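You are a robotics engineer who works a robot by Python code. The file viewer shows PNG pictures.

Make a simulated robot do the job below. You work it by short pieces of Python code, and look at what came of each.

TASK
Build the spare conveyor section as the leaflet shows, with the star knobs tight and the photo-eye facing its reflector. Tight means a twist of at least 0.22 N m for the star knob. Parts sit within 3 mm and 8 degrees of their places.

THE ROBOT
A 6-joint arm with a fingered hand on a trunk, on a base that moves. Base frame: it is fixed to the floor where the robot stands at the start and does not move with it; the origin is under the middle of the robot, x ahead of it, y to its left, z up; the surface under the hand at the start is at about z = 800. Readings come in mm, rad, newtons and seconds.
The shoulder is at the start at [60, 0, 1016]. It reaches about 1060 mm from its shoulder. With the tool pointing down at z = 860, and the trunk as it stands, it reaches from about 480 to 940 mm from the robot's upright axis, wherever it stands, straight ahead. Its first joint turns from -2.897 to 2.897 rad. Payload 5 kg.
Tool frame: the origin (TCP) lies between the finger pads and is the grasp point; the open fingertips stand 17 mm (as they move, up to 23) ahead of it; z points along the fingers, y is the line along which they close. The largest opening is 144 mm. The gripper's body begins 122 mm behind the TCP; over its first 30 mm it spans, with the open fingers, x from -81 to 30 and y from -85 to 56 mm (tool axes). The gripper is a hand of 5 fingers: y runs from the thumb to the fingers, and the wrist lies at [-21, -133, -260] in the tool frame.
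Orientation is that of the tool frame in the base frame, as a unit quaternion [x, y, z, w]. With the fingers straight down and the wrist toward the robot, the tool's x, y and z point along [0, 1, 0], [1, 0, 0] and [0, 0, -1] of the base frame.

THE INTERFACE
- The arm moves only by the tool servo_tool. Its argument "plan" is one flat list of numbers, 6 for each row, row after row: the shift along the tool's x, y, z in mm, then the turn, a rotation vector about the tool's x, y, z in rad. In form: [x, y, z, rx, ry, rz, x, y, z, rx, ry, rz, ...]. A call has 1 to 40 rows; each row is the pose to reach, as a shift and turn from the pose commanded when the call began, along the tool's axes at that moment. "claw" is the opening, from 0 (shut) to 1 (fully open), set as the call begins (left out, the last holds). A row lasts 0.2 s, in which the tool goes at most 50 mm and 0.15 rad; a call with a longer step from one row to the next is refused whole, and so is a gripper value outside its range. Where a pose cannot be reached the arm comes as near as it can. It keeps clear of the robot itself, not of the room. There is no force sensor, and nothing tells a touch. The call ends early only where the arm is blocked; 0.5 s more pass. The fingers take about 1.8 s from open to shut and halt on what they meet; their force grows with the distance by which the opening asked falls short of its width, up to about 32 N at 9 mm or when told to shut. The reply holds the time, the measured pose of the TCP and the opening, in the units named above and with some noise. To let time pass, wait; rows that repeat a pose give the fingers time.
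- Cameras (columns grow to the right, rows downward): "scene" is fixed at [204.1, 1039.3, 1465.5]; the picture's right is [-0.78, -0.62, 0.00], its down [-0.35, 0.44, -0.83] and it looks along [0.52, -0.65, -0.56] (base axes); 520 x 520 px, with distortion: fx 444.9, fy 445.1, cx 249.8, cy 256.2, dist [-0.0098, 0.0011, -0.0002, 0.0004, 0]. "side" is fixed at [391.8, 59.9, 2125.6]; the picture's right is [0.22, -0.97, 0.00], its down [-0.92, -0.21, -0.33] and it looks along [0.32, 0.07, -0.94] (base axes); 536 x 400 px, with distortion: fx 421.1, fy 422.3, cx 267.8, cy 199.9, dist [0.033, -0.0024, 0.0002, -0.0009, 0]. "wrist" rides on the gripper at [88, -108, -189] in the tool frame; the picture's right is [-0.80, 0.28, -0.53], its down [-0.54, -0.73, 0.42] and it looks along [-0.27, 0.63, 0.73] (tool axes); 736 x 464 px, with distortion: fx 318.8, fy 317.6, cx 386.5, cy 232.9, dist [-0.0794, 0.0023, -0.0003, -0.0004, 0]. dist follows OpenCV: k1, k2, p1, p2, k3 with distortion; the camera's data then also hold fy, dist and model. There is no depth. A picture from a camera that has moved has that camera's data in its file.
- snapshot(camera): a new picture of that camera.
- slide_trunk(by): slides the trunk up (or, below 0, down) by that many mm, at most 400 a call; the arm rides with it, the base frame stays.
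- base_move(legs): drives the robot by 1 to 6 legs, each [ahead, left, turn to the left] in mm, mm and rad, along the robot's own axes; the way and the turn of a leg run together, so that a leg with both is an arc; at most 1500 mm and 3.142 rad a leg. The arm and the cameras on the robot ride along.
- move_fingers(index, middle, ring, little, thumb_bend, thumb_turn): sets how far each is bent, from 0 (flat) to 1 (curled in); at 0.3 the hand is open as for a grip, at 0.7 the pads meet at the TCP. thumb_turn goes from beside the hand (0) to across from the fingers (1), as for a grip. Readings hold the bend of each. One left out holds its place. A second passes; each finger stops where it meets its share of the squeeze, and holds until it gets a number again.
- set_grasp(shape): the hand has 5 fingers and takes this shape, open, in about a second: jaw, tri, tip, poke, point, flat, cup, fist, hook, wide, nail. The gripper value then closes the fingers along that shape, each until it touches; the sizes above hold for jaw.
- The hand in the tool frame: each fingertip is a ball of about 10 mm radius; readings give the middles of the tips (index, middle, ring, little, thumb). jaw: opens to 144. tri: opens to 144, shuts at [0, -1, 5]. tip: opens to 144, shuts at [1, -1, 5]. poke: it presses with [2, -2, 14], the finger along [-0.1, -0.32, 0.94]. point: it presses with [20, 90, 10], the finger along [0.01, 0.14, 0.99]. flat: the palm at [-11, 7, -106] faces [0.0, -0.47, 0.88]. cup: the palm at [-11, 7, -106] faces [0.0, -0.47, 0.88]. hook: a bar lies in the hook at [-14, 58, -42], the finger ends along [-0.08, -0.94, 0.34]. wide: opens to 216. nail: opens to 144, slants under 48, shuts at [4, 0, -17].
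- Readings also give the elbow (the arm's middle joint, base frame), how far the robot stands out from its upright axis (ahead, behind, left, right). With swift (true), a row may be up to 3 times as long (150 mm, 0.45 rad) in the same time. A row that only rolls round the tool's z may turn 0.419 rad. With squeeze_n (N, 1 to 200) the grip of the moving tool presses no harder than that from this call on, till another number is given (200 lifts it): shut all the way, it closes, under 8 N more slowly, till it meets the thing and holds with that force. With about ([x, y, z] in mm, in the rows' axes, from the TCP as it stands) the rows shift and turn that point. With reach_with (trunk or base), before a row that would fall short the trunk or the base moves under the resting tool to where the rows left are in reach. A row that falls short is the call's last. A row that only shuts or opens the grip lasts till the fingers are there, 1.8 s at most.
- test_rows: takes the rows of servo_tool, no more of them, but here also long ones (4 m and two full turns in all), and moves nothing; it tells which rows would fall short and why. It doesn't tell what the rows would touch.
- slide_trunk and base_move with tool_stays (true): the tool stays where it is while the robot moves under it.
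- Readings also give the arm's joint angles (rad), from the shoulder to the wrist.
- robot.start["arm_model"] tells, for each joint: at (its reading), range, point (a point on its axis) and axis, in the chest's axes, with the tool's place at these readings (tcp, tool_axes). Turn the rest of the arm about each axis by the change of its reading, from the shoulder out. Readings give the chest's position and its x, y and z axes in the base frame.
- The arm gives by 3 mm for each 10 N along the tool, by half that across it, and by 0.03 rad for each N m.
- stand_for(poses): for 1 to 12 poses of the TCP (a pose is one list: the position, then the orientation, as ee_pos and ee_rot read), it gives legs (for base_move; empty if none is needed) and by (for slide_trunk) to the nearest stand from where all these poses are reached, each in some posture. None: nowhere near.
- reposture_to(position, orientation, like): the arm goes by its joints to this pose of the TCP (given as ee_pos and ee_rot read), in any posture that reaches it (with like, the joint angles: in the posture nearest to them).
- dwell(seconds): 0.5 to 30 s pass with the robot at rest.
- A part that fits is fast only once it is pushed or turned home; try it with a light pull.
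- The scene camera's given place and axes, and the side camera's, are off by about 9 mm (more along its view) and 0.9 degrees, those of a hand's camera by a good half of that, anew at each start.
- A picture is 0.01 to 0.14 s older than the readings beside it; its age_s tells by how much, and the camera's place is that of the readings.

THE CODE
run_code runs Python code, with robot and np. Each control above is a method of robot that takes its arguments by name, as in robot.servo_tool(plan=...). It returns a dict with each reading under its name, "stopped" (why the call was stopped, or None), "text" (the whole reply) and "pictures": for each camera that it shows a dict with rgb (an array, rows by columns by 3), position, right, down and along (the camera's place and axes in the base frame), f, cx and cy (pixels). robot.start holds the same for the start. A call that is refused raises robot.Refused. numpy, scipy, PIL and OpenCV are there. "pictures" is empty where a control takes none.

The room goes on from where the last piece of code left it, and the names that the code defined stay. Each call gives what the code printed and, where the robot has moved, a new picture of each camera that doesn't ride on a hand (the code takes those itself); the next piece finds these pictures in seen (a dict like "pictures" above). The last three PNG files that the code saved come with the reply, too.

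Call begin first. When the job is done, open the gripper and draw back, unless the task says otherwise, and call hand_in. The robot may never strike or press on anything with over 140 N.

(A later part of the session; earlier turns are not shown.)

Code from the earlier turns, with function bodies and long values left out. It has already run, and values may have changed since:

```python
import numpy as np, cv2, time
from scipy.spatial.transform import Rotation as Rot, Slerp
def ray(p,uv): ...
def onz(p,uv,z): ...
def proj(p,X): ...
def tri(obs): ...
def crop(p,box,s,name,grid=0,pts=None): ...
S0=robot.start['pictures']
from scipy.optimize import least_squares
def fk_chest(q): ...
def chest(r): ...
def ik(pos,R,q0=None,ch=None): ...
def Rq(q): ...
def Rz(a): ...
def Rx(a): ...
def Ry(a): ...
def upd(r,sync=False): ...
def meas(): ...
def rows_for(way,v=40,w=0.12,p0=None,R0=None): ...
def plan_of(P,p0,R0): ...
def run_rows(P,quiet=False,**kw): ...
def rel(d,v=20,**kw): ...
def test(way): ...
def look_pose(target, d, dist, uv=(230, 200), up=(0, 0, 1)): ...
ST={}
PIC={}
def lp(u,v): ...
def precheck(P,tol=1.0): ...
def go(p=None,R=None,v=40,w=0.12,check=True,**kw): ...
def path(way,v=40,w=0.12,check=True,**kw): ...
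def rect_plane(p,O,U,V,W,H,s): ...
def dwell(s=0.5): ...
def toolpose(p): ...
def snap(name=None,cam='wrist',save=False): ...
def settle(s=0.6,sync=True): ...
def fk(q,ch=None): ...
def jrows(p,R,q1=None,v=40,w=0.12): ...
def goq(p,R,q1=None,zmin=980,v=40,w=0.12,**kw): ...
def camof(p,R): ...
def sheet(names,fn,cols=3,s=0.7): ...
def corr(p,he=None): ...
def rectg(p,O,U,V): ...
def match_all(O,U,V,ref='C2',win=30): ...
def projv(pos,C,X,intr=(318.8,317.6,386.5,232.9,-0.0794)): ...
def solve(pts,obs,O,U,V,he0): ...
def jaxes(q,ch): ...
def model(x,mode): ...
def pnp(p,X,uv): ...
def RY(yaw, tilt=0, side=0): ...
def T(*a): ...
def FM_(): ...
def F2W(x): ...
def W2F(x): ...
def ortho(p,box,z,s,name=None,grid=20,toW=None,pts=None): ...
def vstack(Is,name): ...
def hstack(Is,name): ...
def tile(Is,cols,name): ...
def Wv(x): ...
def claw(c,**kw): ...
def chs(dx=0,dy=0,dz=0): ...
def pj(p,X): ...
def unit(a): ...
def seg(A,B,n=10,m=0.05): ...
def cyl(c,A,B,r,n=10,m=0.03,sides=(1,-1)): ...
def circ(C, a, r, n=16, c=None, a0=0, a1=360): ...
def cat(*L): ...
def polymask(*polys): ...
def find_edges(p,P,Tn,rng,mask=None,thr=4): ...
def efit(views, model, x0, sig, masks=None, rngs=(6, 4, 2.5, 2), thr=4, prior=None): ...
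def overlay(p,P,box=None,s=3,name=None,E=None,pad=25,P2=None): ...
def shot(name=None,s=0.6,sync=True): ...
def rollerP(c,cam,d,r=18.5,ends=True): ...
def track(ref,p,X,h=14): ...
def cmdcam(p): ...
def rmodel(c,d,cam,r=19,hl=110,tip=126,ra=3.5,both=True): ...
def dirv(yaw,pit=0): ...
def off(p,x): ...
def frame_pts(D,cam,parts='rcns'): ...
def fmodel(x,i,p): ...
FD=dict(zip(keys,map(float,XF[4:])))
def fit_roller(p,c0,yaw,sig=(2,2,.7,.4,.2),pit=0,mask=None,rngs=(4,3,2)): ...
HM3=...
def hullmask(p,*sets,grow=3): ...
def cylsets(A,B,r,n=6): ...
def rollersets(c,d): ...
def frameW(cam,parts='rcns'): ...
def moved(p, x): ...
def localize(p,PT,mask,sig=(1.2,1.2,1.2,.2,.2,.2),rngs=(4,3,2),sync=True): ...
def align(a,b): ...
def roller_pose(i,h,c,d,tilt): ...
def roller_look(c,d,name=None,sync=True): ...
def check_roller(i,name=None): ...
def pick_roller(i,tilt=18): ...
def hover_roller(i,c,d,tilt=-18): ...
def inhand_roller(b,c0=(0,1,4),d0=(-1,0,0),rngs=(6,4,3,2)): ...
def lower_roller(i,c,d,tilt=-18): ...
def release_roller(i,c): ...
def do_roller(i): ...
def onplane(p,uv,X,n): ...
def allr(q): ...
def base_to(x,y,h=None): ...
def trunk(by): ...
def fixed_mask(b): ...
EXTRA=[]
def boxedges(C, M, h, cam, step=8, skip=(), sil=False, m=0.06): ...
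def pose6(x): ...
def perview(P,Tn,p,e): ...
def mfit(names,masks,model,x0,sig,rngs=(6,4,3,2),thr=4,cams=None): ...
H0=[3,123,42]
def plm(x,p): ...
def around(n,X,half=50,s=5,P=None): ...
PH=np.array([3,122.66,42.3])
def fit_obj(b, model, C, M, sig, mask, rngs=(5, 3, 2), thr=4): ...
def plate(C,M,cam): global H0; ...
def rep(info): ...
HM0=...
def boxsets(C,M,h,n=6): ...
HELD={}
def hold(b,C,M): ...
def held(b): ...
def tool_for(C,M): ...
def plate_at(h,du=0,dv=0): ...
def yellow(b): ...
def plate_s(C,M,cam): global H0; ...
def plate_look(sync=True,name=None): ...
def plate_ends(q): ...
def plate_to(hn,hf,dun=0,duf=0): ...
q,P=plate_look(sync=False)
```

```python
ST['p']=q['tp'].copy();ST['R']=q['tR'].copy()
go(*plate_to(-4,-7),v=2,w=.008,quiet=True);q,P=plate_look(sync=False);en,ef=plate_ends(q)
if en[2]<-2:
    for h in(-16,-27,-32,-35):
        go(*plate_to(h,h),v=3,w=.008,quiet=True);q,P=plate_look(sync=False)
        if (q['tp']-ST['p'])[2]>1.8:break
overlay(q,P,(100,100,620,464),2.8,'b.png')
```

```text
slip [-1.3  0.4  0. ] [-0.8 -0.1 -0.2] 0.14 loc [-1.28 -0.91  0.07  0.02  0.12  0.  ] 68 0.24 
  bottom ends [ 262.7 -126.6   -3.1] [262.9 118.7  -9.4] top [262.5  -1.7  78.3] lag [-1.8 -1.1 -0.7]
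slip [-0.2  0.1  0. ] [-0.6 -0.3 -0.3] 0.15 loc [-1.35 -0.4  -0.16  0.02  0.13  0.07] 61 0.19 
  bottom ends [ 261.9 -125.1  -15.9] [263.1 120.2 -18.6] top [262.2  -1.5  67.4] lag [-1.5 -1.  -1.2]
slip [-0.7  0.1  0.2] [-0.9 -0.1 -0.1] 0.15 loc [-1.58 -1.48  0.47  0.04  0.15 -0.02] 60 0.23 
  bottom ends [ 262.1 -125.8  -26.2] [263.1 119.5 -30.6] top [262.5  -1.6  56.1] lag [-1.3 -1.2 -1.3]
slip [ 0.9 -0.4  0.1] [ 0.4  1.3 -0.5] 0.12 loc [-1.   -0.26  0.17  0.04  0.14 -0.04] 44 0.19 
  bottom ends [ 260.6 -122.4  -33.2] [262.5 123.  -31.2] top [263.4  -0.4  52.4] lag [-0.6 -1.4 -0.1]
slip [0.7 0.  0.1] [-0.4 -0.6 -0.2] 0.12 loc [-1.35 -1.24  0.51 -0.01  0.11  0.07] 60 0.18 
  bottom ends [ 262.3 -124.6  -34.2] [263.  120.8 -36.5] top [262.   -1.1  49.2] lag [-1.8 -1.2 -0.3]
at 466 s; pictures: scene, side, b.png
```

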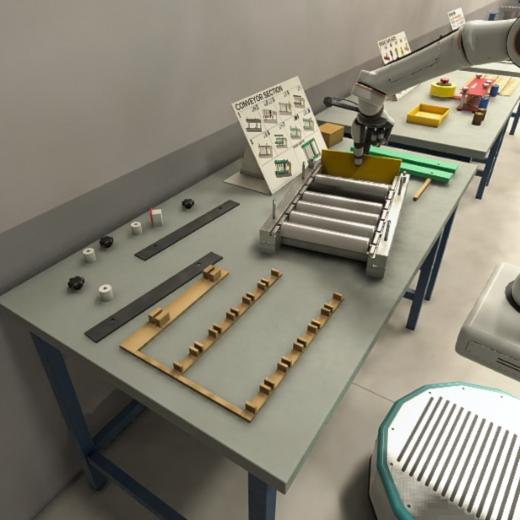

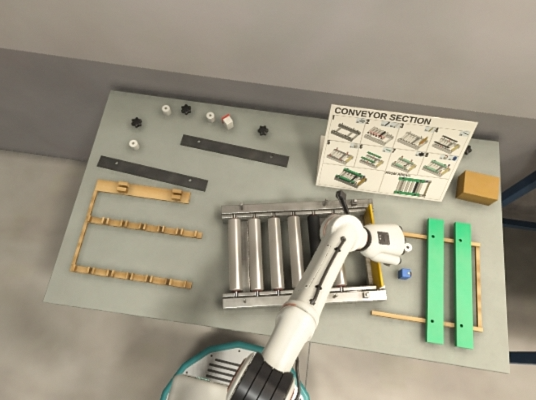

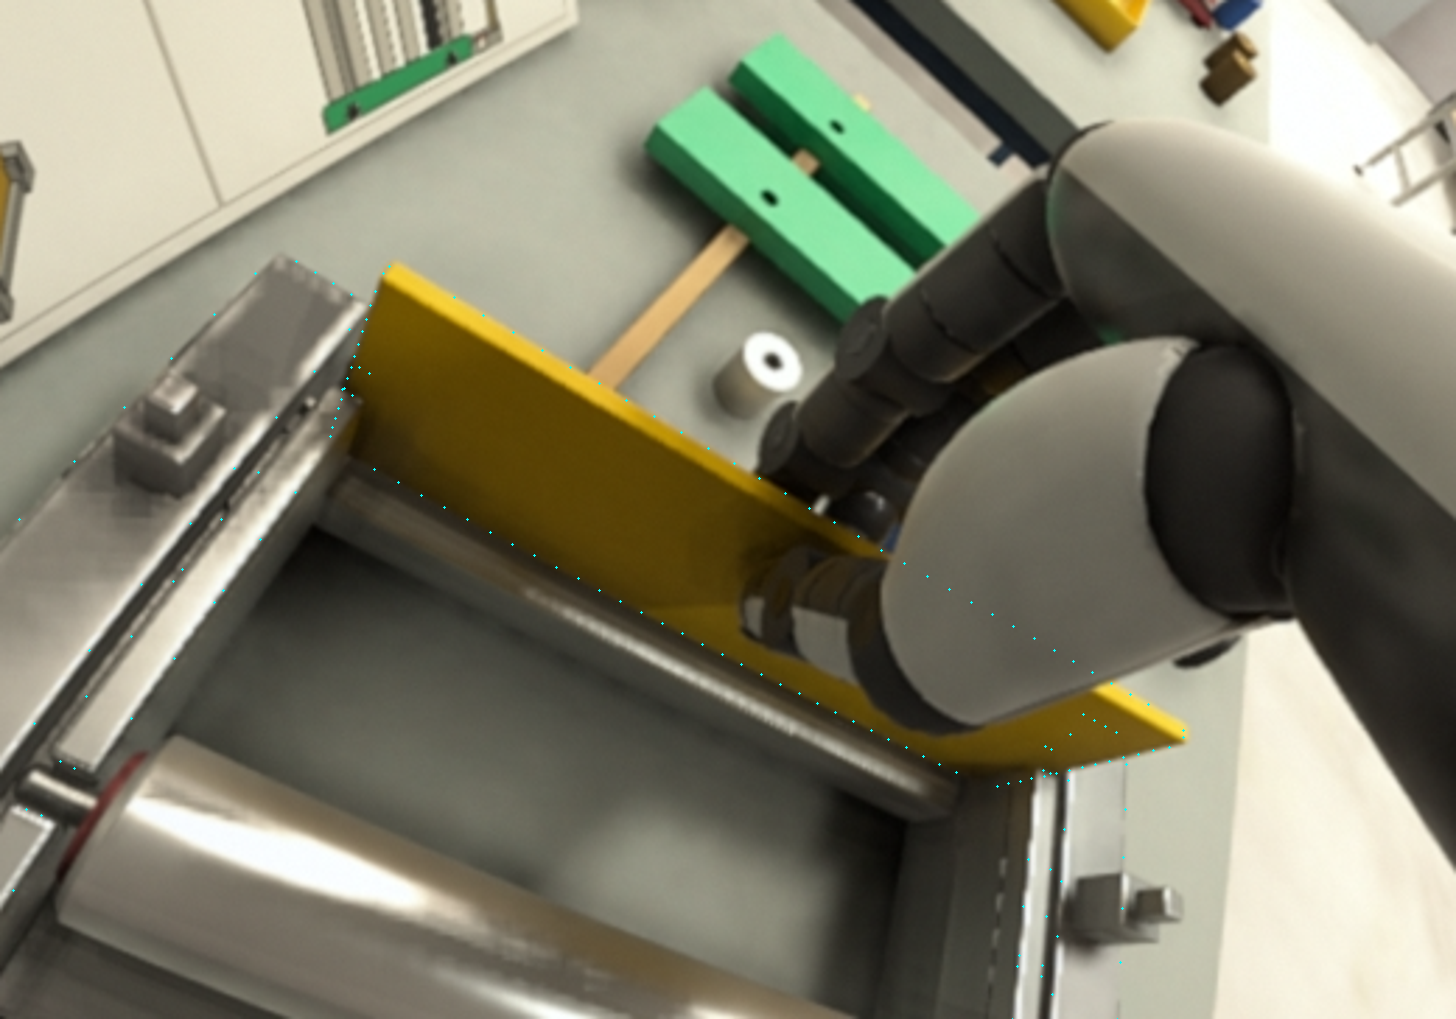

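```python
ST['p']=q['tp'].copy();ST['R']=q['tR'].copy()
go(*plate_to(-34.5,-34.5),v=2,w=.008,quiet=True);q,P=plate_look()
for h in(-37,-39,-41):
    go(*plate_to(h,h),v=2,w=.008,quiet=True);q,P=plate_look(sync=False)
    if (q['tp']-ST['p'])[2]>1.8:break
```

```text
slip [-0.2  0.2 -0.2] [-0.1 -0.4 -0.1] 0.12 loc [-0.84 -0.6  -0.64  0.03  0.09  0.11] 60 0.19 
  bottom ends [ 261.7 -123.3  -34.7] [262.8 122.1 -35.4] top [261.3  -0.4  49.5] lag [0. 0. 0.]
slip [-0.2  0.1 -0.2] [-0.5 -0.6 -0.6] 0.09 loc [-1.47 -0.38  0.09  0.02  0.02  0.03] 58 0.22 
  bottom ends [ 261.7 -123.2  -34.7] [262.8 122.1 -36.2] top [261.7  -0.   49.1] lag [-0.1 -0.3  1.3]
slip [-0.5  0.4 -0.2] [-0.7 -0.2 -0.6] 0.13 loc [-1.59 -0.81 -0.24 -0.03  0.08  0.05] 57 0.25 
  bottom ends [ 261.5 -123.2  -34.5] [262.8 122.2 -36.3] top [261.4   0.1  49.2] lag [0.  0.5 3.5]
at 470 s; pictures: scene, side
```

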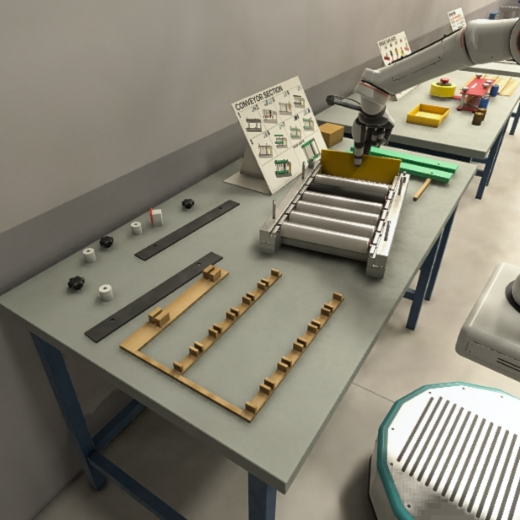

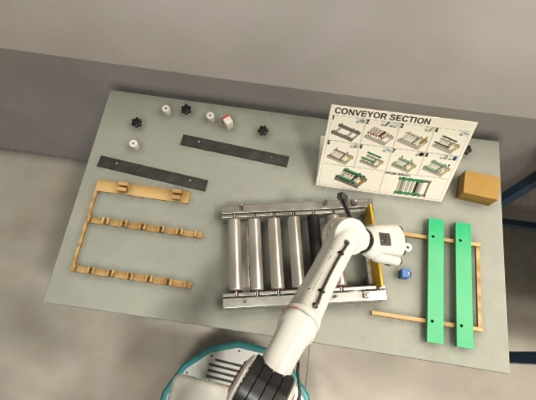

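```python
rel([0,0,3],v=3,quiet=True);claw(0.22);dwell();rel([0,0,50],v=12,quiet=True);rel([0,0,40],v=25,quiet=True)
PLC=F2W([FD['us'],0,7]);EXTRA.append(boxsets(PLC,FM_(),PH))
b=shot('Ydone',sync=False);q,i2=localize(b,frameW(b['position']),HM3|fixed_mask(b))
C,M,i1=fit_obj(q,plate_s,PLC,FM_(),[2,2,2,1,1,1],HM3,rngs=(4,3,2));print(W2F(C),rep(i1))
go(ST['p']*[1,1,0]+[0,0,1020])
upd(robot.set_grasp(shape='nail'));claw(0.4)
for n,p,yaw in[('S0',(860,250,960),5),('S1',(900,330,930),15),('S2',(850,470,940),0),('S3',(790,580,940),10)]:
    if n=='S0': goq(np.array([800,200,1020.]),RY(0))
    goq(np.array(p,float),RY(yaw),zmin=920);shot(n)
sheet(['S0','S1','S2','S3'],'a.png',2,1.0)
```

```text
[261.477  -0.395   6.125] [-0.21 -0.39 -0.87 -0.91 -0.56 -0.34] n66 med0.09 sd[0.33 0.23 0.9  0.43 0.16 0.17]
at [ 759.3 -203.1 1023.1] err [0.  1.3 3.1] [ 0.3 -0.3  0. ] w 32.0 q [ 0.32  0.33  0.    1.48 -0.95  1.14  0.95] t 476.5
at [ 799.6  202.3 1020.9] err [-0.4  2.3  0.9] [ 0.2 -0.1 -0.3] w 57.7 q [-0.16  0.2   0.    1.64 -0.35  0.77  0.05] t 482.5
at [860.7 253.1 963.1] err [0.7 3.1 3.1] [ 0.1  0.1 -0.1] w 57.7 q [-0.21  0.43  0.    1.47 -0.3   0.7   0.02] t 483.6
at [897.2 329.9 930.3] err [-2.8 -0.1  0.3] [-0.3  0.  -0.3] w 57.7 q [-0.28  0.62  0.    1.26 -0.21  0.72 -0.16] t 485.8
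at [848.1 471.2 941.9] err [-1.9  1.2  1.9] [ 0.  -0.2  0.1] w 57.7 q [-0.56  0.66  0.    1.16 -0.7   0.93  0.55] t 487.9
at [792.2 583.3 941.1] err [2.2 3.3 1.1] [ 0.3 -0.2 -0.2] w 57.7 q [-0.71  0.7   0.    1.1  -0.69  0.94  0.51] t 489.9
at 490 s; pictures: scene, side, a.png
```

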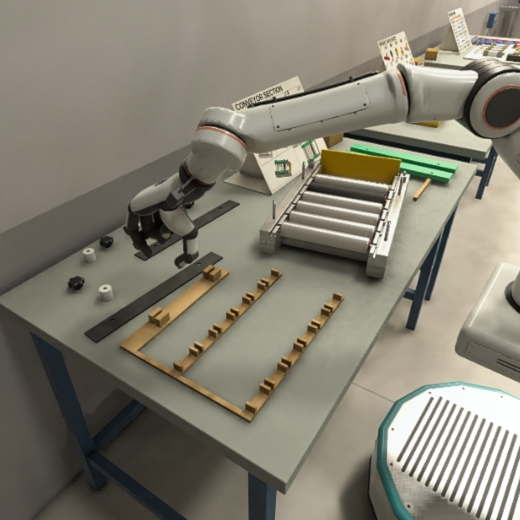

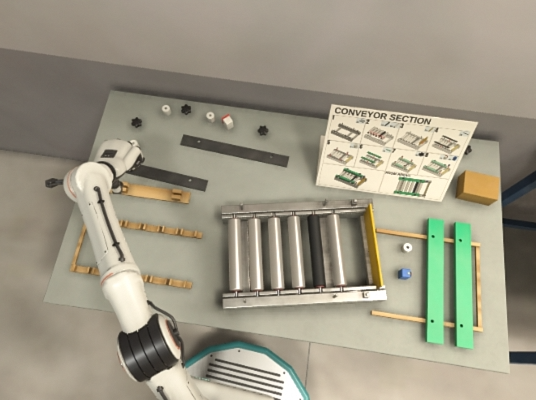

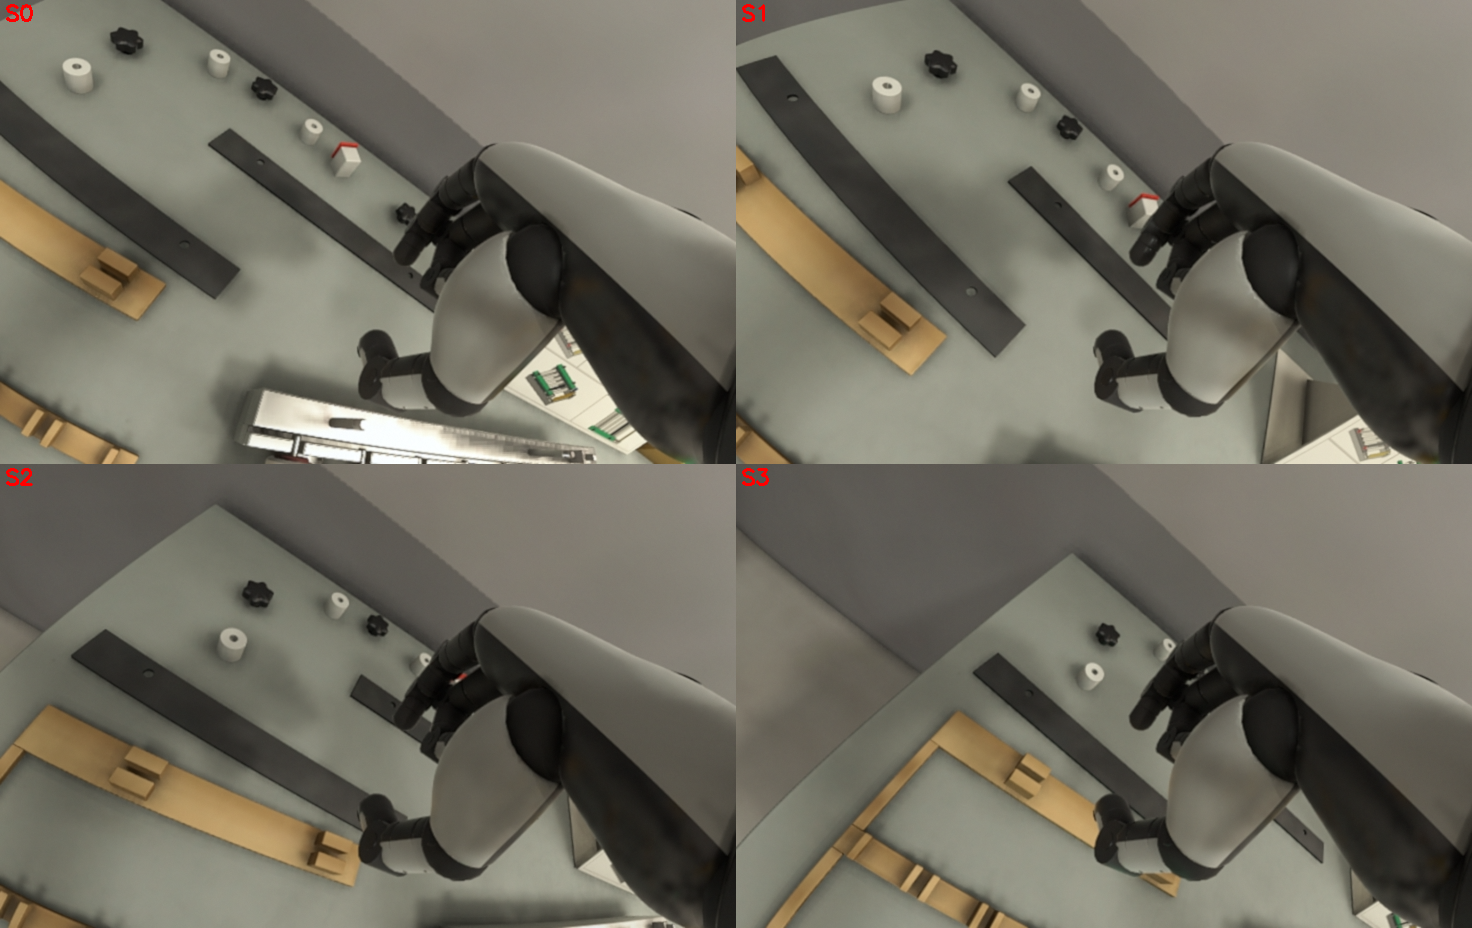

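```python
p=corr(PIC['S1']);cA=onz(p,np.array([(41,56),(2,70),(289,325),(258,356),(57,98),(235,292)],float),803);print(cA)
p=corr(PIC['R4']);cB=onz(p,np.array([(355,209),(338,219),(494,393),(485,410),(472,370)],float),803);print(cB)
def bar(C,M,cam,h,off,hs=130,rh=5,sil=False,holes=True):
    # top-face centre C; x across, y along
    global H0;H0=BH0
    L=[boxedges(C-M[:,2]*h[2],M,h,cam,step=12,sil=sil)]
    if holes: L+=[circ(C+M@[off,s*hs,0],M[:,2],rh,8,cam,-70,70) for s in(1,-1)]
    return cat(*L)
BH0=[20,195,1.5]
HMn=polymask([(388,255),(400,215),(440,175),(475,135),(560,140),(736,220),(736,464),(640,464),(565,335),(480,415),(450,422),(380,418),(354,385),(354,335),(385,326),(405,350),(428,350),(430,305),(416,290),(415,270)])
def sm(x,p):
    L=[]
    for k in(0,3):
        M=Rz(x[k+2]);L.append(bar(np.array([x[k],x[k+1],x[6]]),M,p['position'],x[7:10],x[10],x[11],x[12],sil=True))
    return cat(*L)
aA=np.degrees(np.arctan2(*(cA[4]-cA[5])[1::-1]))-90;aB=np.degrees(np.arctan2(*(cB[0]+cB[1]-cB[2]-cB[3])[1::-1]))-90
x,info=mfit(['S0','S1','S2','S3'],[HMn]*4,sm,np.r_[cA[:4,:2].mean(0),aA,cB[:4,:2].mean(0),aB,803,20,195,1.5,6,130,5],[3,3,1,3,3,1,2,2,3,1,2,2,1],rngs=(5,3,2));XS=x
overlay(info['vs'][1],info['P'][1],(0,40,440,380),3.5,'a.png')
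```

```text
[[886.61  734.299 803.   ]
 [846.292 732.372 803.   ]
 [879.903 356.484 803.   ]
 [839.377 358.423 803.   ]
 [871.707 675.507 803.   ]
 [866.911 415.851 803.   ]]
[[1028.013  485.859  803.   ]
 [ 987.95   485.333  803.   ]
 [1026.855  107.954  803.   ]
 [ 990.584  108.929  803.   ]
 [1019.248  164.238  803.   ]]
[ 862.8   547.18   -0.9  1008.86  297.63    0.15  803.2    20.5   190.03    2.1     6.3   129.88    4.08] 409 0.06 [0.64 0.54 0.07 1.04 0.77 0.09 1.09 0.11 0.54 0.2  0.29 0.42 0.23]
at 490 s; pictures: a.png
```

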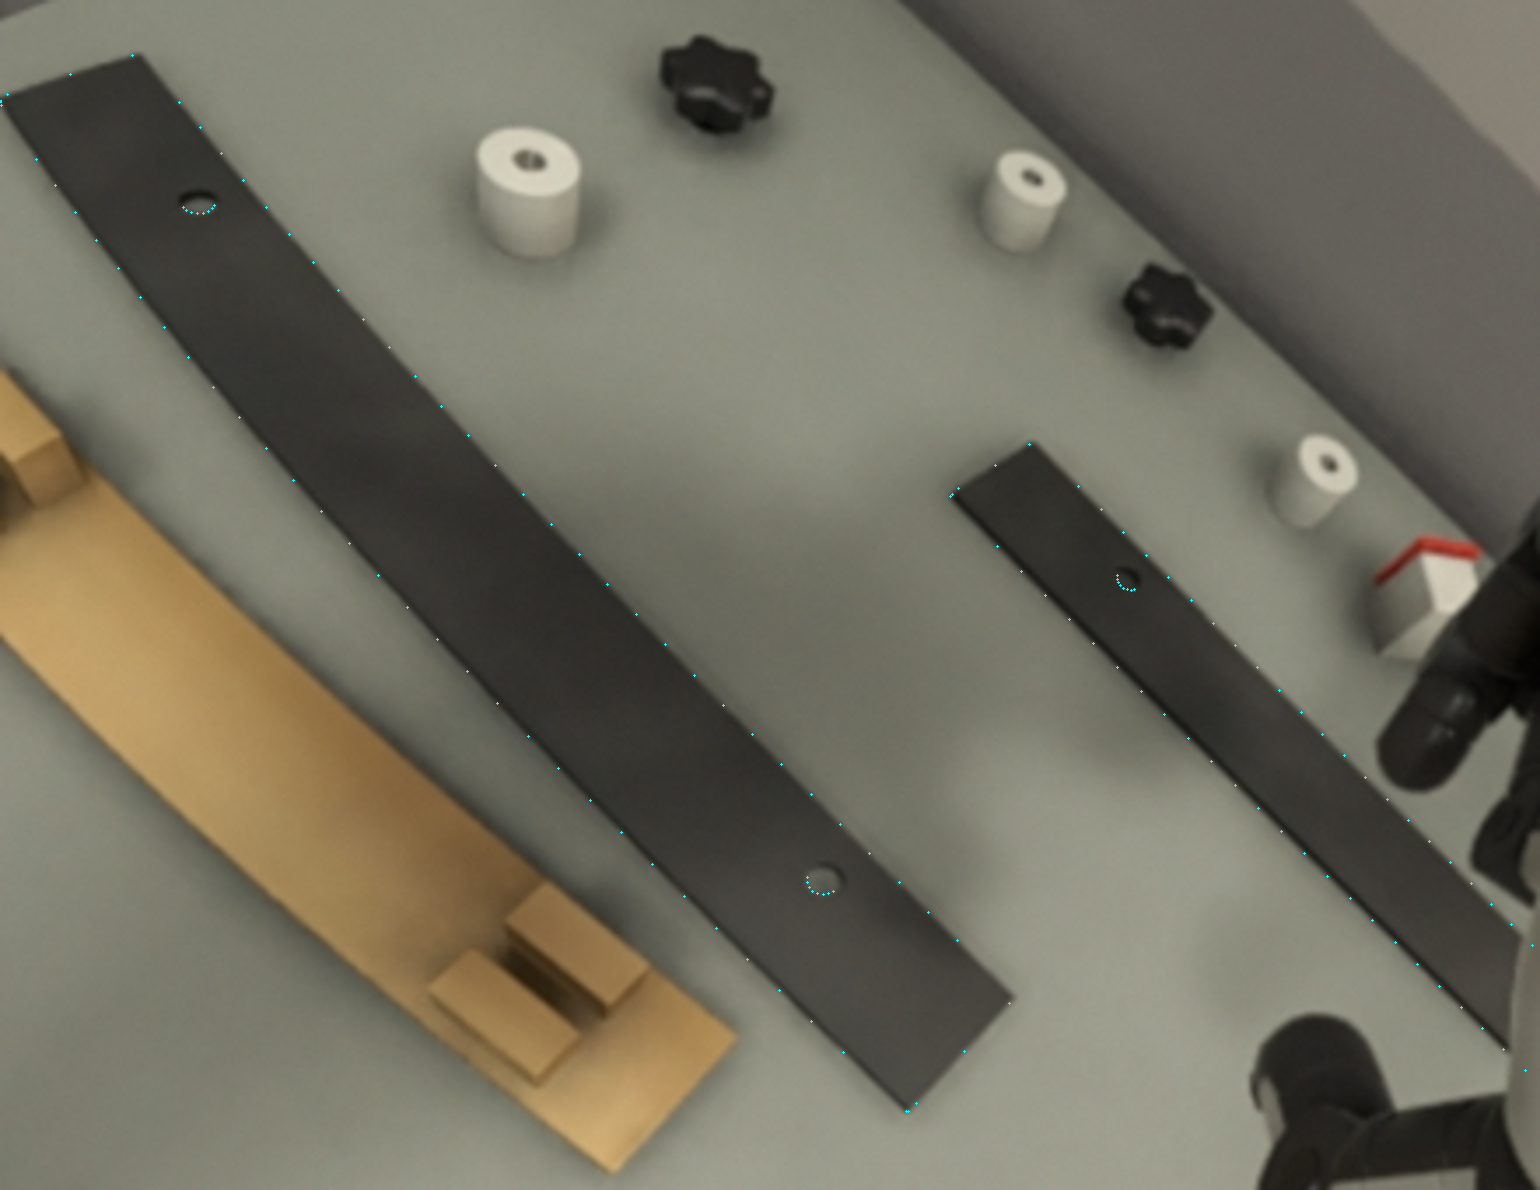

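```python
def sweep(r,z,dz,step=15):
    ch=chs(0,0,dz);p=np.array([r,0,z]);q0,e=ik(p,RY(0),[0,.3,0,1.6,0,.8,-.5],ch);out={0:q0}
    if e>1: return {}
    for s in(1,-1):
        q=q0
        for a in range(step,400,step):
            q2,e=ik(p,RY(s*a),q,ch)
            if e>1 or np.abs(q2-q).max()>.9:break
            q=q2;out[s*a]=q
    return out
for dz in(-100,0,120):
    for r in(450,520,600,680,760,840):
        o=sweep(r,930,dz)
        if o: print(dz,r,min(o),max(o),o[min(o)].round(2),o[max(o)].round(2),'minq5',min(q[5] for q in o.values()).round(2))
```

```text
-100 450 -225 105 [ 0.16  0.17  0.    1.66 -0.48  2.33  2.91] [ 0.27  0.05  0.    1.8  -0.12  2.01 -2.83] minq5 0.83
-100 520 -225 105 [ 0.14  0.37  0.    1.39 -0.54  2.43  2.89] [ 0.23  0.24  0.    1.57 -0.12  2.04 -2.79] minq5 0.76
-100 600 -135 105 [-0.18  0.55  0.    1.14 -1.46  2.62  1.39] [ 0.2   0.48  0.    1.25 -0.16  2.13 -2.77] minq5 0.73
-100 680 -120 105 [-0.19  0.75  0.    0.81 -1.6   2.62  1.09] [ 0.18  0.79  0.    0.76 -0.28  2.36 -2.79] minq5 0.76
-100 760 -90 75 [-0.19  0.82  0.    0.7  -1.38  2.15  0.95] [ 0.19  0.86  0.    0.63  0.01  1.95 -2.1 ] minq5 0.84
-100 840 -60 45 [-0.15  0.89  0.    0.58 -1.13  1.72  0.68] [ 0.15  0.94  0.    0.48  0.05  1.59 -1.44] minq5 0.99
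0 450 -210 105 [ 0.09  0.28  0.    1.77 -0.45  2.08  2.82] [ 0.27  0.14  0.    1.96  0.02  1.72 -2.82] minq5 0.5
0 520 -210 105 [ 0.08  0.47  0.    1.5  -0.51  2.2   2.78] [ 0.23  0.31  0.    1.73  0.01  1.76 -2.78] minq5 0.44
0 600 -225 105 [ 0.12  0.67  0.    1.19 -0.42  2.26  2.98] [ 0.2   0.53  0.    1.42 -0.02  1.86 -2.75] minq5 0.44
0 680 -135 105 [-0.16  0.88  0.    0.84 -1.39  2.53  1.46] [ 0.18  0.78  0.    1.   -0.1   2.03 -2.73] minq5 0.49
0 760 -105 90 [-0.19  0.98  0.    0.67 -1.37  2.22  1.19] [ 0.18  1.02  0.    0.59 -0.04  2.02 -2.41] minq5 0.58
0 840 -75 60 [-0.17  1.04  0.    0.56 -1.21  1.8   0.95] [ 0.17  1.11  0.    0.43  0.11  1.66 -1.77] minq5 0.72
120 520 -90 120 [-0.3   0.32  0.    2.06  2.8  -1.29 -0.48] [ 0.19  0.53  0.    1.73 -0.01  1.63 -2.99] minq5 -1.29
120 600 0 0 [ 0.05  0.2   0.    2.23  0.4   0.09 -0.48] [ 0.05  0.2   0.    2.23  0.4   0.09 -0.48] minq5 0.09
120 680 0 0 [ 0.04  0.38  0.    1.97  0.13  0.17 -0.25] [ 0.04  0.38  0.    1.97  0.13  0.17 -0.25] minq5 0.17
120 760 -120 105 [-0.17  1.25  0.    0.47 -1.36  2.32  1.37] [ 0.16  1.35  0.    0.29 -0.19  2.21 -2.73] minq5 0.3
120 840 -75 60 [-0.17  1.08  0.    0.77 -1.12  1.54  1.22] [ 0.17  1.12  0.    0.7   0.28  1.37 -1.83] minq5 0.46
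at 490 s; pictures: none, as the robot has not moved
```

```python
SA=(np.r_[XS[0:2],XS[6]],XS[2]);SB=(np.r_[XS[3:5],XS[6]],XS[5])
def scor(S,sx,sy): return S[0]+Rz(S[1])@[sx*20.5,sy*190,0]
pl=corr(PIC['C2'])
LTL,_=T('C2',(292,137),'C3',(326,62),'C10',(361,58),'L5',(156,88));LBR,_=T('C2',(119,434),'C10',(169,314),'L3',(328,335));LBL,_=T('C2',(92,140),'C10',(104,35),'L1',(8,273));LTR,_=T('C2',(330,378),'C10',(338,295),'L3',(406,102))
print(LTL,LTR,LBL,LBR)
W=[LTL,LTR,LBL,LBR,scor(SA,-1,1),scor(SB,-1,1),scor(SB,1,-1),scor(SB,1,1),F2W([-194.4,-156,0]),F2W([-194.4,156,0]),F2W([283.6,-156,0]),[1155,799.5,799.5],[388,741,799.5]]
usc=[(696,311),(892,229),(815,583),(986,457),(292,1026),(436,782),(692,599),(402,766),(1164,769),(779,690),(1228,527),(0,888),(858,1442)]
usd=[(996,313),(1433,367),(948,555),(1324,604),(291,499),(541,433),(867,469),(550,403),(671,914),(665,619),(1161,897),(335,270),(132,902)]
FIX={}
for n,uu in(('scene',usc),('side',usd)):
    p=S0[n];uv=(np.array(uu)+.5)/3-.5
    s=least_squares(lambda x:np.r_[(pj(off(p,x),np.array(W))-uv).ravel(),x/[9,9,9,.9,.9,.9]*.5],np.zeros(6),loss='soft_l1');FIX[n]=s.x;print(n,s.x,s.fun[:-6].round(1))
def fx(n): return off(snap(cam=n),FIX[n])
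sc,sd=fx('scene'),fx('side')
print('table corners',onz(sd,(np.array([(132,902),(335,270),(1529,1118),(1497,425)])+.5)/3-.5,799.5))
hstack([crop(sc,(360,200,520,440),3,None,20),crop(sd,(100,280,340,400),6,None,20).crop((0,0,1100,720))],'a.png')
```

```text
[1097.585   13.347 1063.975] [1128.827 -404.929 1063.588] [943.488  -1.797 808.887] [ 977.157 -414.18   809.76 ]
scene [  8.033  11.229 -11.061   0.675   0.486  -0.642] [-1.2  1.1  0.5  0.9  1.2 -0.8 -0.1 -0.2  1.2 -0.5  0.9 -0.8 -0.6  0.3  1.5 -1.1 -0.9 -0.1  1.  -0.4 -0.4 -0.4 -6.8  1.3 -0.6  1. ]
side [ 5.379 -9.014  4.549 -0.35  -0.252 -0.138] [-1.  -0.8 -0.4  0.1  0.3 -0.1 -0.7  0.1  0.8  0.2  0.4  0.4  0.7 -0.   0.7  0.1 -0.   3.1  0.2 -0.5  0.  -0.2 -0.1 -2.4 -0.6  0.4]
table corners [[ 389.518  739.618  799.5  ]
 [1145.205  795.842  799.5  ]
 [ 497.344 -655.34   799.5  ]
 [1249.356 -596.019  799.5  ]]
at 490 s; pictures: a.png
```

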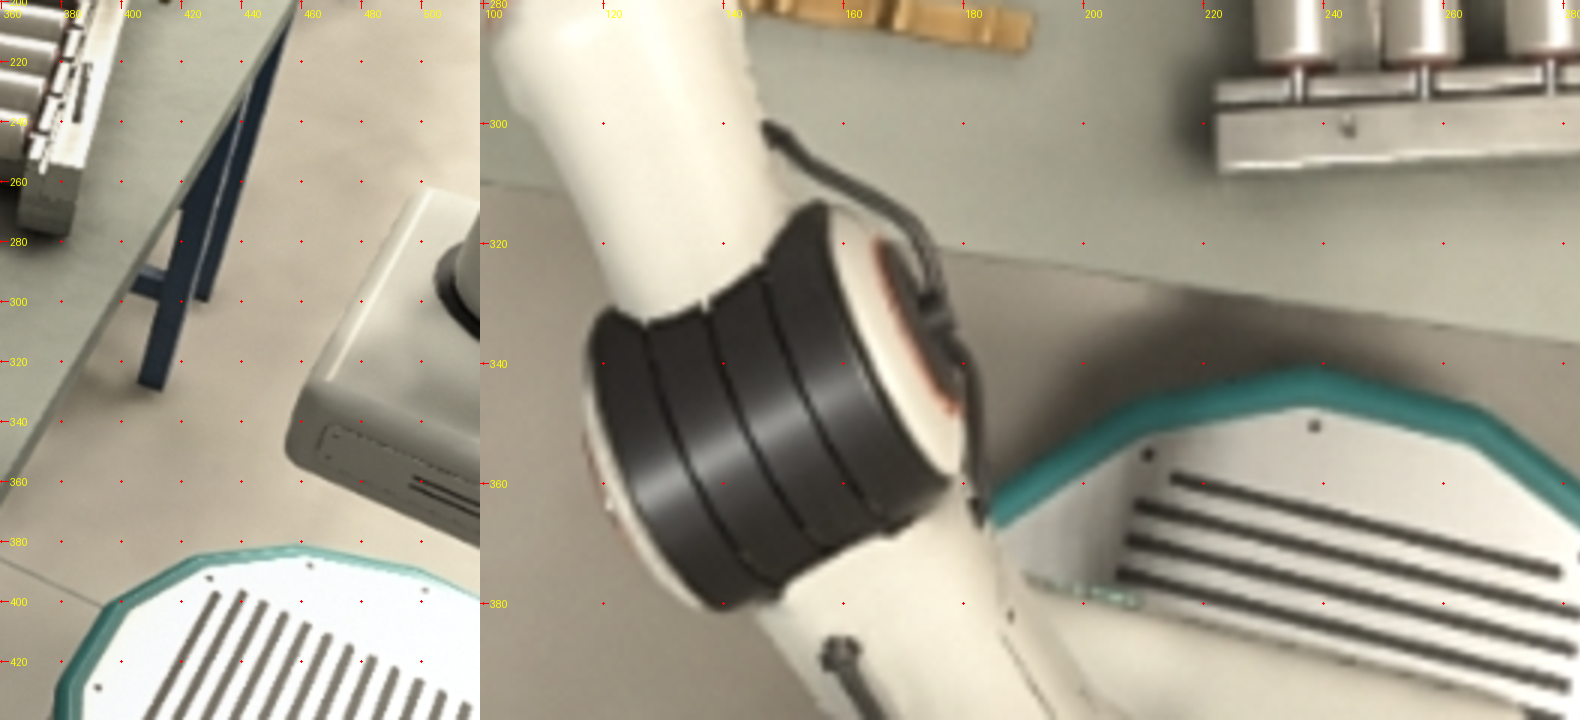

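```python
o1,d1=ray(sc,np.array([478.,296]));o2,d2=ray(sd,np.array([230.,383]))
t=np.linalg.solve(np.c_[d1[[0,2]],-d2[[0,2]]],(o2-o1)[[0,2]]);X=o1+d1*t[0];print('front top edge',X,ST['r']['chest position'])
for uv in[(464,322),(502,262),(455,350)]: print(onplane(sc,uv,X,np.array([1.,0,0])))
print('leaflet foot',onz(sc,(np.array([(672,546),(815,586),(722,513)])+.5)/3-.5,801))
```

```text
front top edge [285.477  77.832 774.236] [98.0, 101.2, 1014.3]
[285.477 180.125 766.3  ]
[ 285.477 -301.915  659.247]
[285.477 144.46  647.   ]
leaflet foot [[1132.907   17.531  801.   ]
 [ 947.942   -1.695  801.   ]
 [1145.126  -87.192  801.   ]]
at 490 s; pictures: none, as the robot has not moved
```

```python
SH=np.array([20.5,190.03,2.0]);SOFF=6.3
def strip(C,M,cam): return bar(C,M,cam,SH,SOFF,129.9,4.1,sil=True)
r=claw(0.325);r=dwell();print(r['width'],r['fingertips'])
R=RY(SA[1]);g=SA[0]+[0,0,0]
print(test([(g+[0,0,-10],R)]))
go(g+[0,0,70],R);go(g+[0,0,25],R,v=15);b=shot('SA0')
C,M,i1=fit_obj(b,strip,SA[0],Rz(SA[1]),[2,2,.7,.1,.1,.3],HMn);print(C,rep(i1))
sc=fx('scene');u,v=pj(sc,ST['p'])[0].astype(int)
hstack([ortho(corr(PIC['S2']),(-640,740,-440,900),806,4,toW=Wv),crop(sc,(u-40,v-45,u+40,v+35),8,None)],'a.png')
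overlay(b,i1['P'],(60,80,620,464),2.5,'b.png')
```

```text
44.9 [[1.7, 33.0, -15.9], [-13.0, -5.4, -67.2], [-35.3, -9.7, -78.3], [-50.2, -11.3, -87.6], [2.2, -35.0, -17.3]]
every row is in reach
fingertips at the last pose, as now bent (base frame): [[894.0, 550.0, 810.0], [856.0, 535.0, 861.0], [851.0, 514.0, 872.0], [849.0, 498.0, 882.0], [826.0, 551.0, 812.0]]
at [859.8 547.8 872.5] err [-3.   0.6 -0.7] [0.  0.2 0.1] w 45.0 q [-0.64  0.91  0.    0.91 -0.77  0.99  0.64] t 493.3
at [861.  549.3 828.5] err [-1.8  2.1  0.3] [-0.1  0.1  0.1] w 45.0 q [-0.64  0.96  0.    0.94 -0.79  0.91  0.72] t 494.3
[862.033 546.55  804.241] [-0.75 -0.64  1.04 -0.02 -0.02 -0.07] n53 med0.12 sd[0.19 0.25 0.37 0.09 0.1  0.07]
at 495 s; pictures: scene, side, a.png, b.png
```

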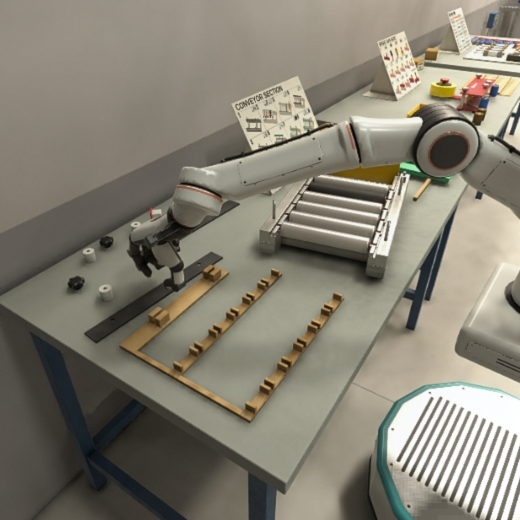

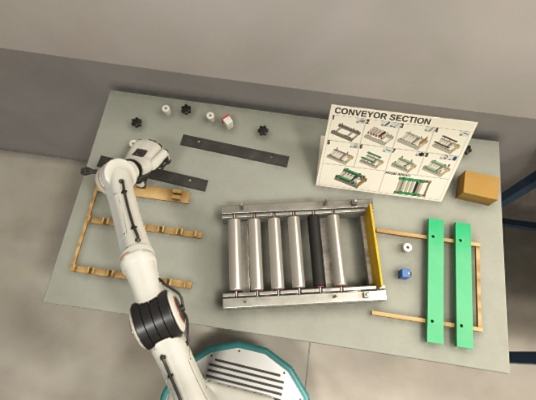

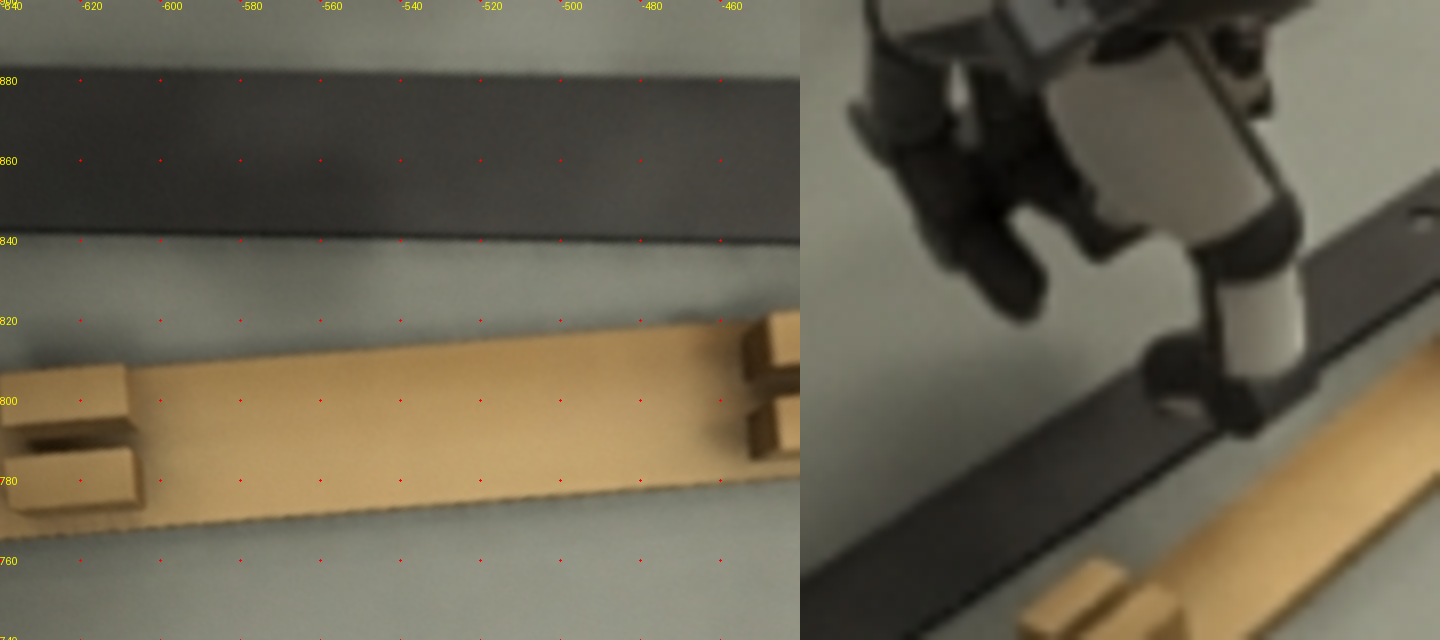

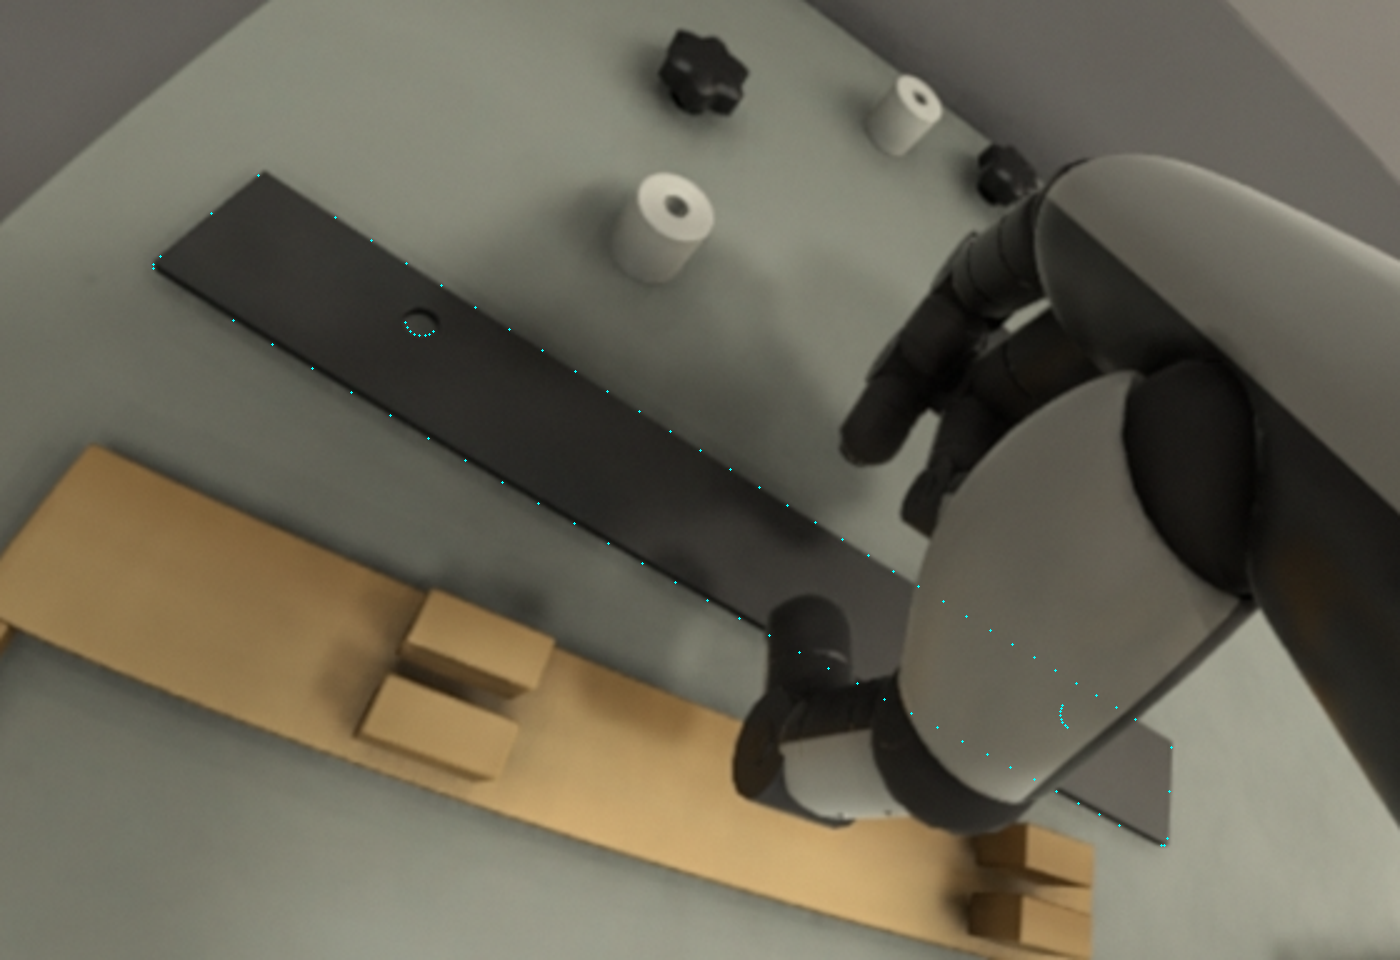

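```python
claw(0.335);b=shot();C,M,i1=fit_obj(b,strip,SA[0],Rz(SA[1]),[2,2,.7,.1,.1,.3],HMn);print(C,rep(i1),ST['r']['fingertips'])
g=C-R@np.array([2.3,-0.8,0]);C0,M0=C,M
for z in(806,800,796,794,792,790):
    go(np.r_[g[:2],z+C0[2]-803.7],R,v=5,quiet=True);b=shot(sync=False)
    C,M,i1=fit_obj(b,strip,C0,M0,[2,2,2,.1,.1,.3],HMn);t=(C-b['tp'])@b['tR']
    print(z,'strip in tool',t.round(1),'lag',(b['tp']-ST['p']).round(1),(np.array(ST['r']['ee_pos'])-ST['p']).round(1),ST['r']['fingertips'][0],ST['r']['fingertips'][4])
    if t[2]-(z-803.7)>1.8:break
crop(b,(300,200,500,420),4,'a.png')
```

```text
[862.031 546.581 804.161] [-0.76 -0.61  0.96 -0.02 -0.02 -0.08] n54 med0.11 sd[0.19 0.22 0.37 0.09 0.1  0.07] [[2.0, 33.8, -15.8], [-13.0, -5.4, -67.2], [-35.3, -9.7, -78.3], [-50.2, -11.3, -87.6], [2.2, -35.0, -17.3]]
806 strip in tool [ 3.1 -0.6  2.1] lag [-0.2 -1.3 -0.4] [ 0.   0.7 -0.4] [2.0, 33.8, -15.8] [2.2, -35.0, -17.3]
800 strip in tool [ 2.4 -1.  -4.4] lag [ 0.1  0.3 -1.2] [-0.6  2.6 -0.7] [2.0, 33.8, -15.8] [2.2, -35.0, -17.3]
796 strip in tool [ 2.5 -0.4 -7.2] lag [-1.   0.5 -0.6] [-1.1  1.9  0.9] [2.0, 33.8, -15.8] [2.3, -35.1, -16.7]
794 strip in tool [ 2.5 -1.3 -7.7] lag [ 1.6 -0.3  1.6] [-1.1  1.9  2.4] [2.0, 33.8, -15.8] [1.2, -36.2, -18.5]
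at 502 s; pictures: scene, side, a.png
```

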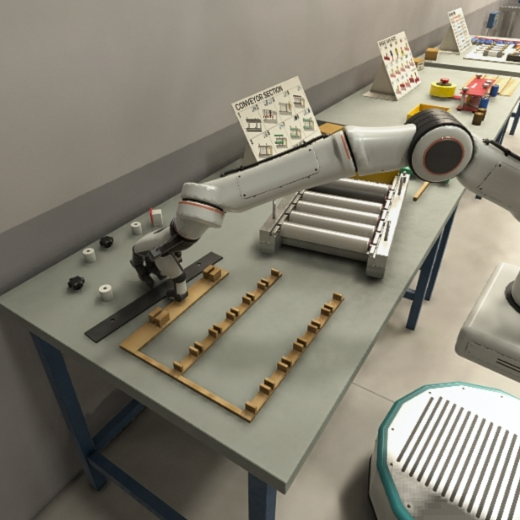

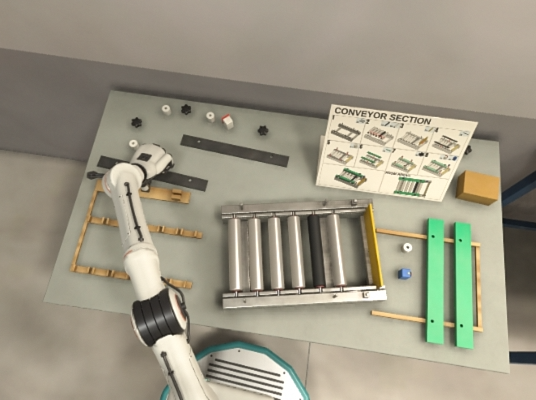

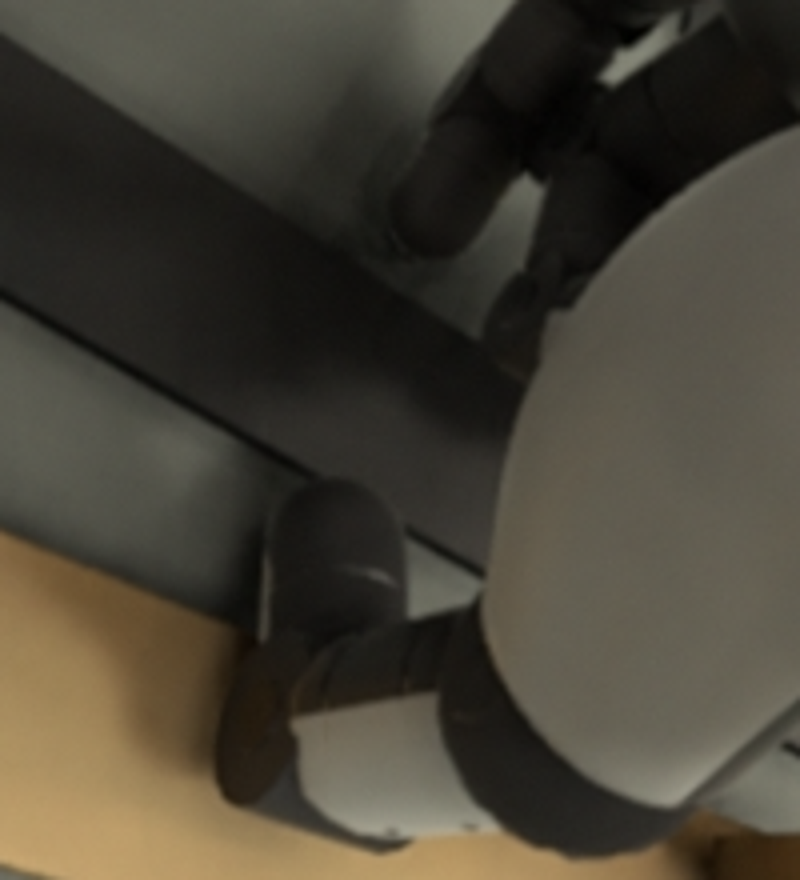

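```python
rel([0,0,18],v=6,quiet=True);claw(0.06);b=shot();C,M,i1=fit_obj(b,strip,C0,M0,[2,2,.7,.1,.1,.3],HMn);print(C,ST['r']['fingertips'])
g=C-R@np.array([3.5,-0.5,-6.6])
go(g+[0,0,3],R,v=4);go(g+[0,0,-3],R,v=2);rel([15,0,0],v=2);rel([0,0,18],v=5)
claw(0.335);b=shot();C,M,i1=fit_obj(b,strip,C0+[13,0,0],M0,[6,2,.7,.1,.1,2],HMn,rngs=(14,8,4,2));print(C,rep(i1))
overlay(b,i1['P'],(60,80,620,464),2,'b.png')
```

```text
[862.102 547.602 803.726] [[5.1, 13.8, -15.3], [-12.4, -6.0, -67.0], [-35.9, -9.6, -79.4], [-52.1, -12.6, -87.7], [2.6, -15.8, -18.7]]
at [863.9 543.7 800.1] err [ 1.4 -0.4 -0. ] [0.1 0.1 0.1] w 7.8 q [-0.64  0.98  0.    0.98 -0.8   0.85  0.77] t 506.1
at [863.3 545.2 797.1] err [0.8 1.1 3. ] [ 0.3 -0.2  0.1] w 10.1 q [-0.64  0.98  0.    0.98 -0.8   0.84  0.78] t 507.2
at [879.  544.6 799. ] err [1.5 0.5 4.9] [ 0.2 -0.1 -0.1] w 10.2 q [-0.62  1.03  0.    0.89 -0.78  0.88  0.73] t 509.3
at [877.3 544.7 812.6] err [-0.2  0.6  0.5] [ 0.2 -0.1  0.1] w 9.1 q [-0.63  1.01  0.    0.89 -0.77  0.9   0.7 ] t 510.5
[871.935 545.875 803.817] [-3.08 -0.76 -0.34  0.01  0.   -3.28] n19 med0.49 sd[0.28 0.34 0.35 0.1  0.1  0.1 ]
at 512 s; pictures: scene, side, b.png
```

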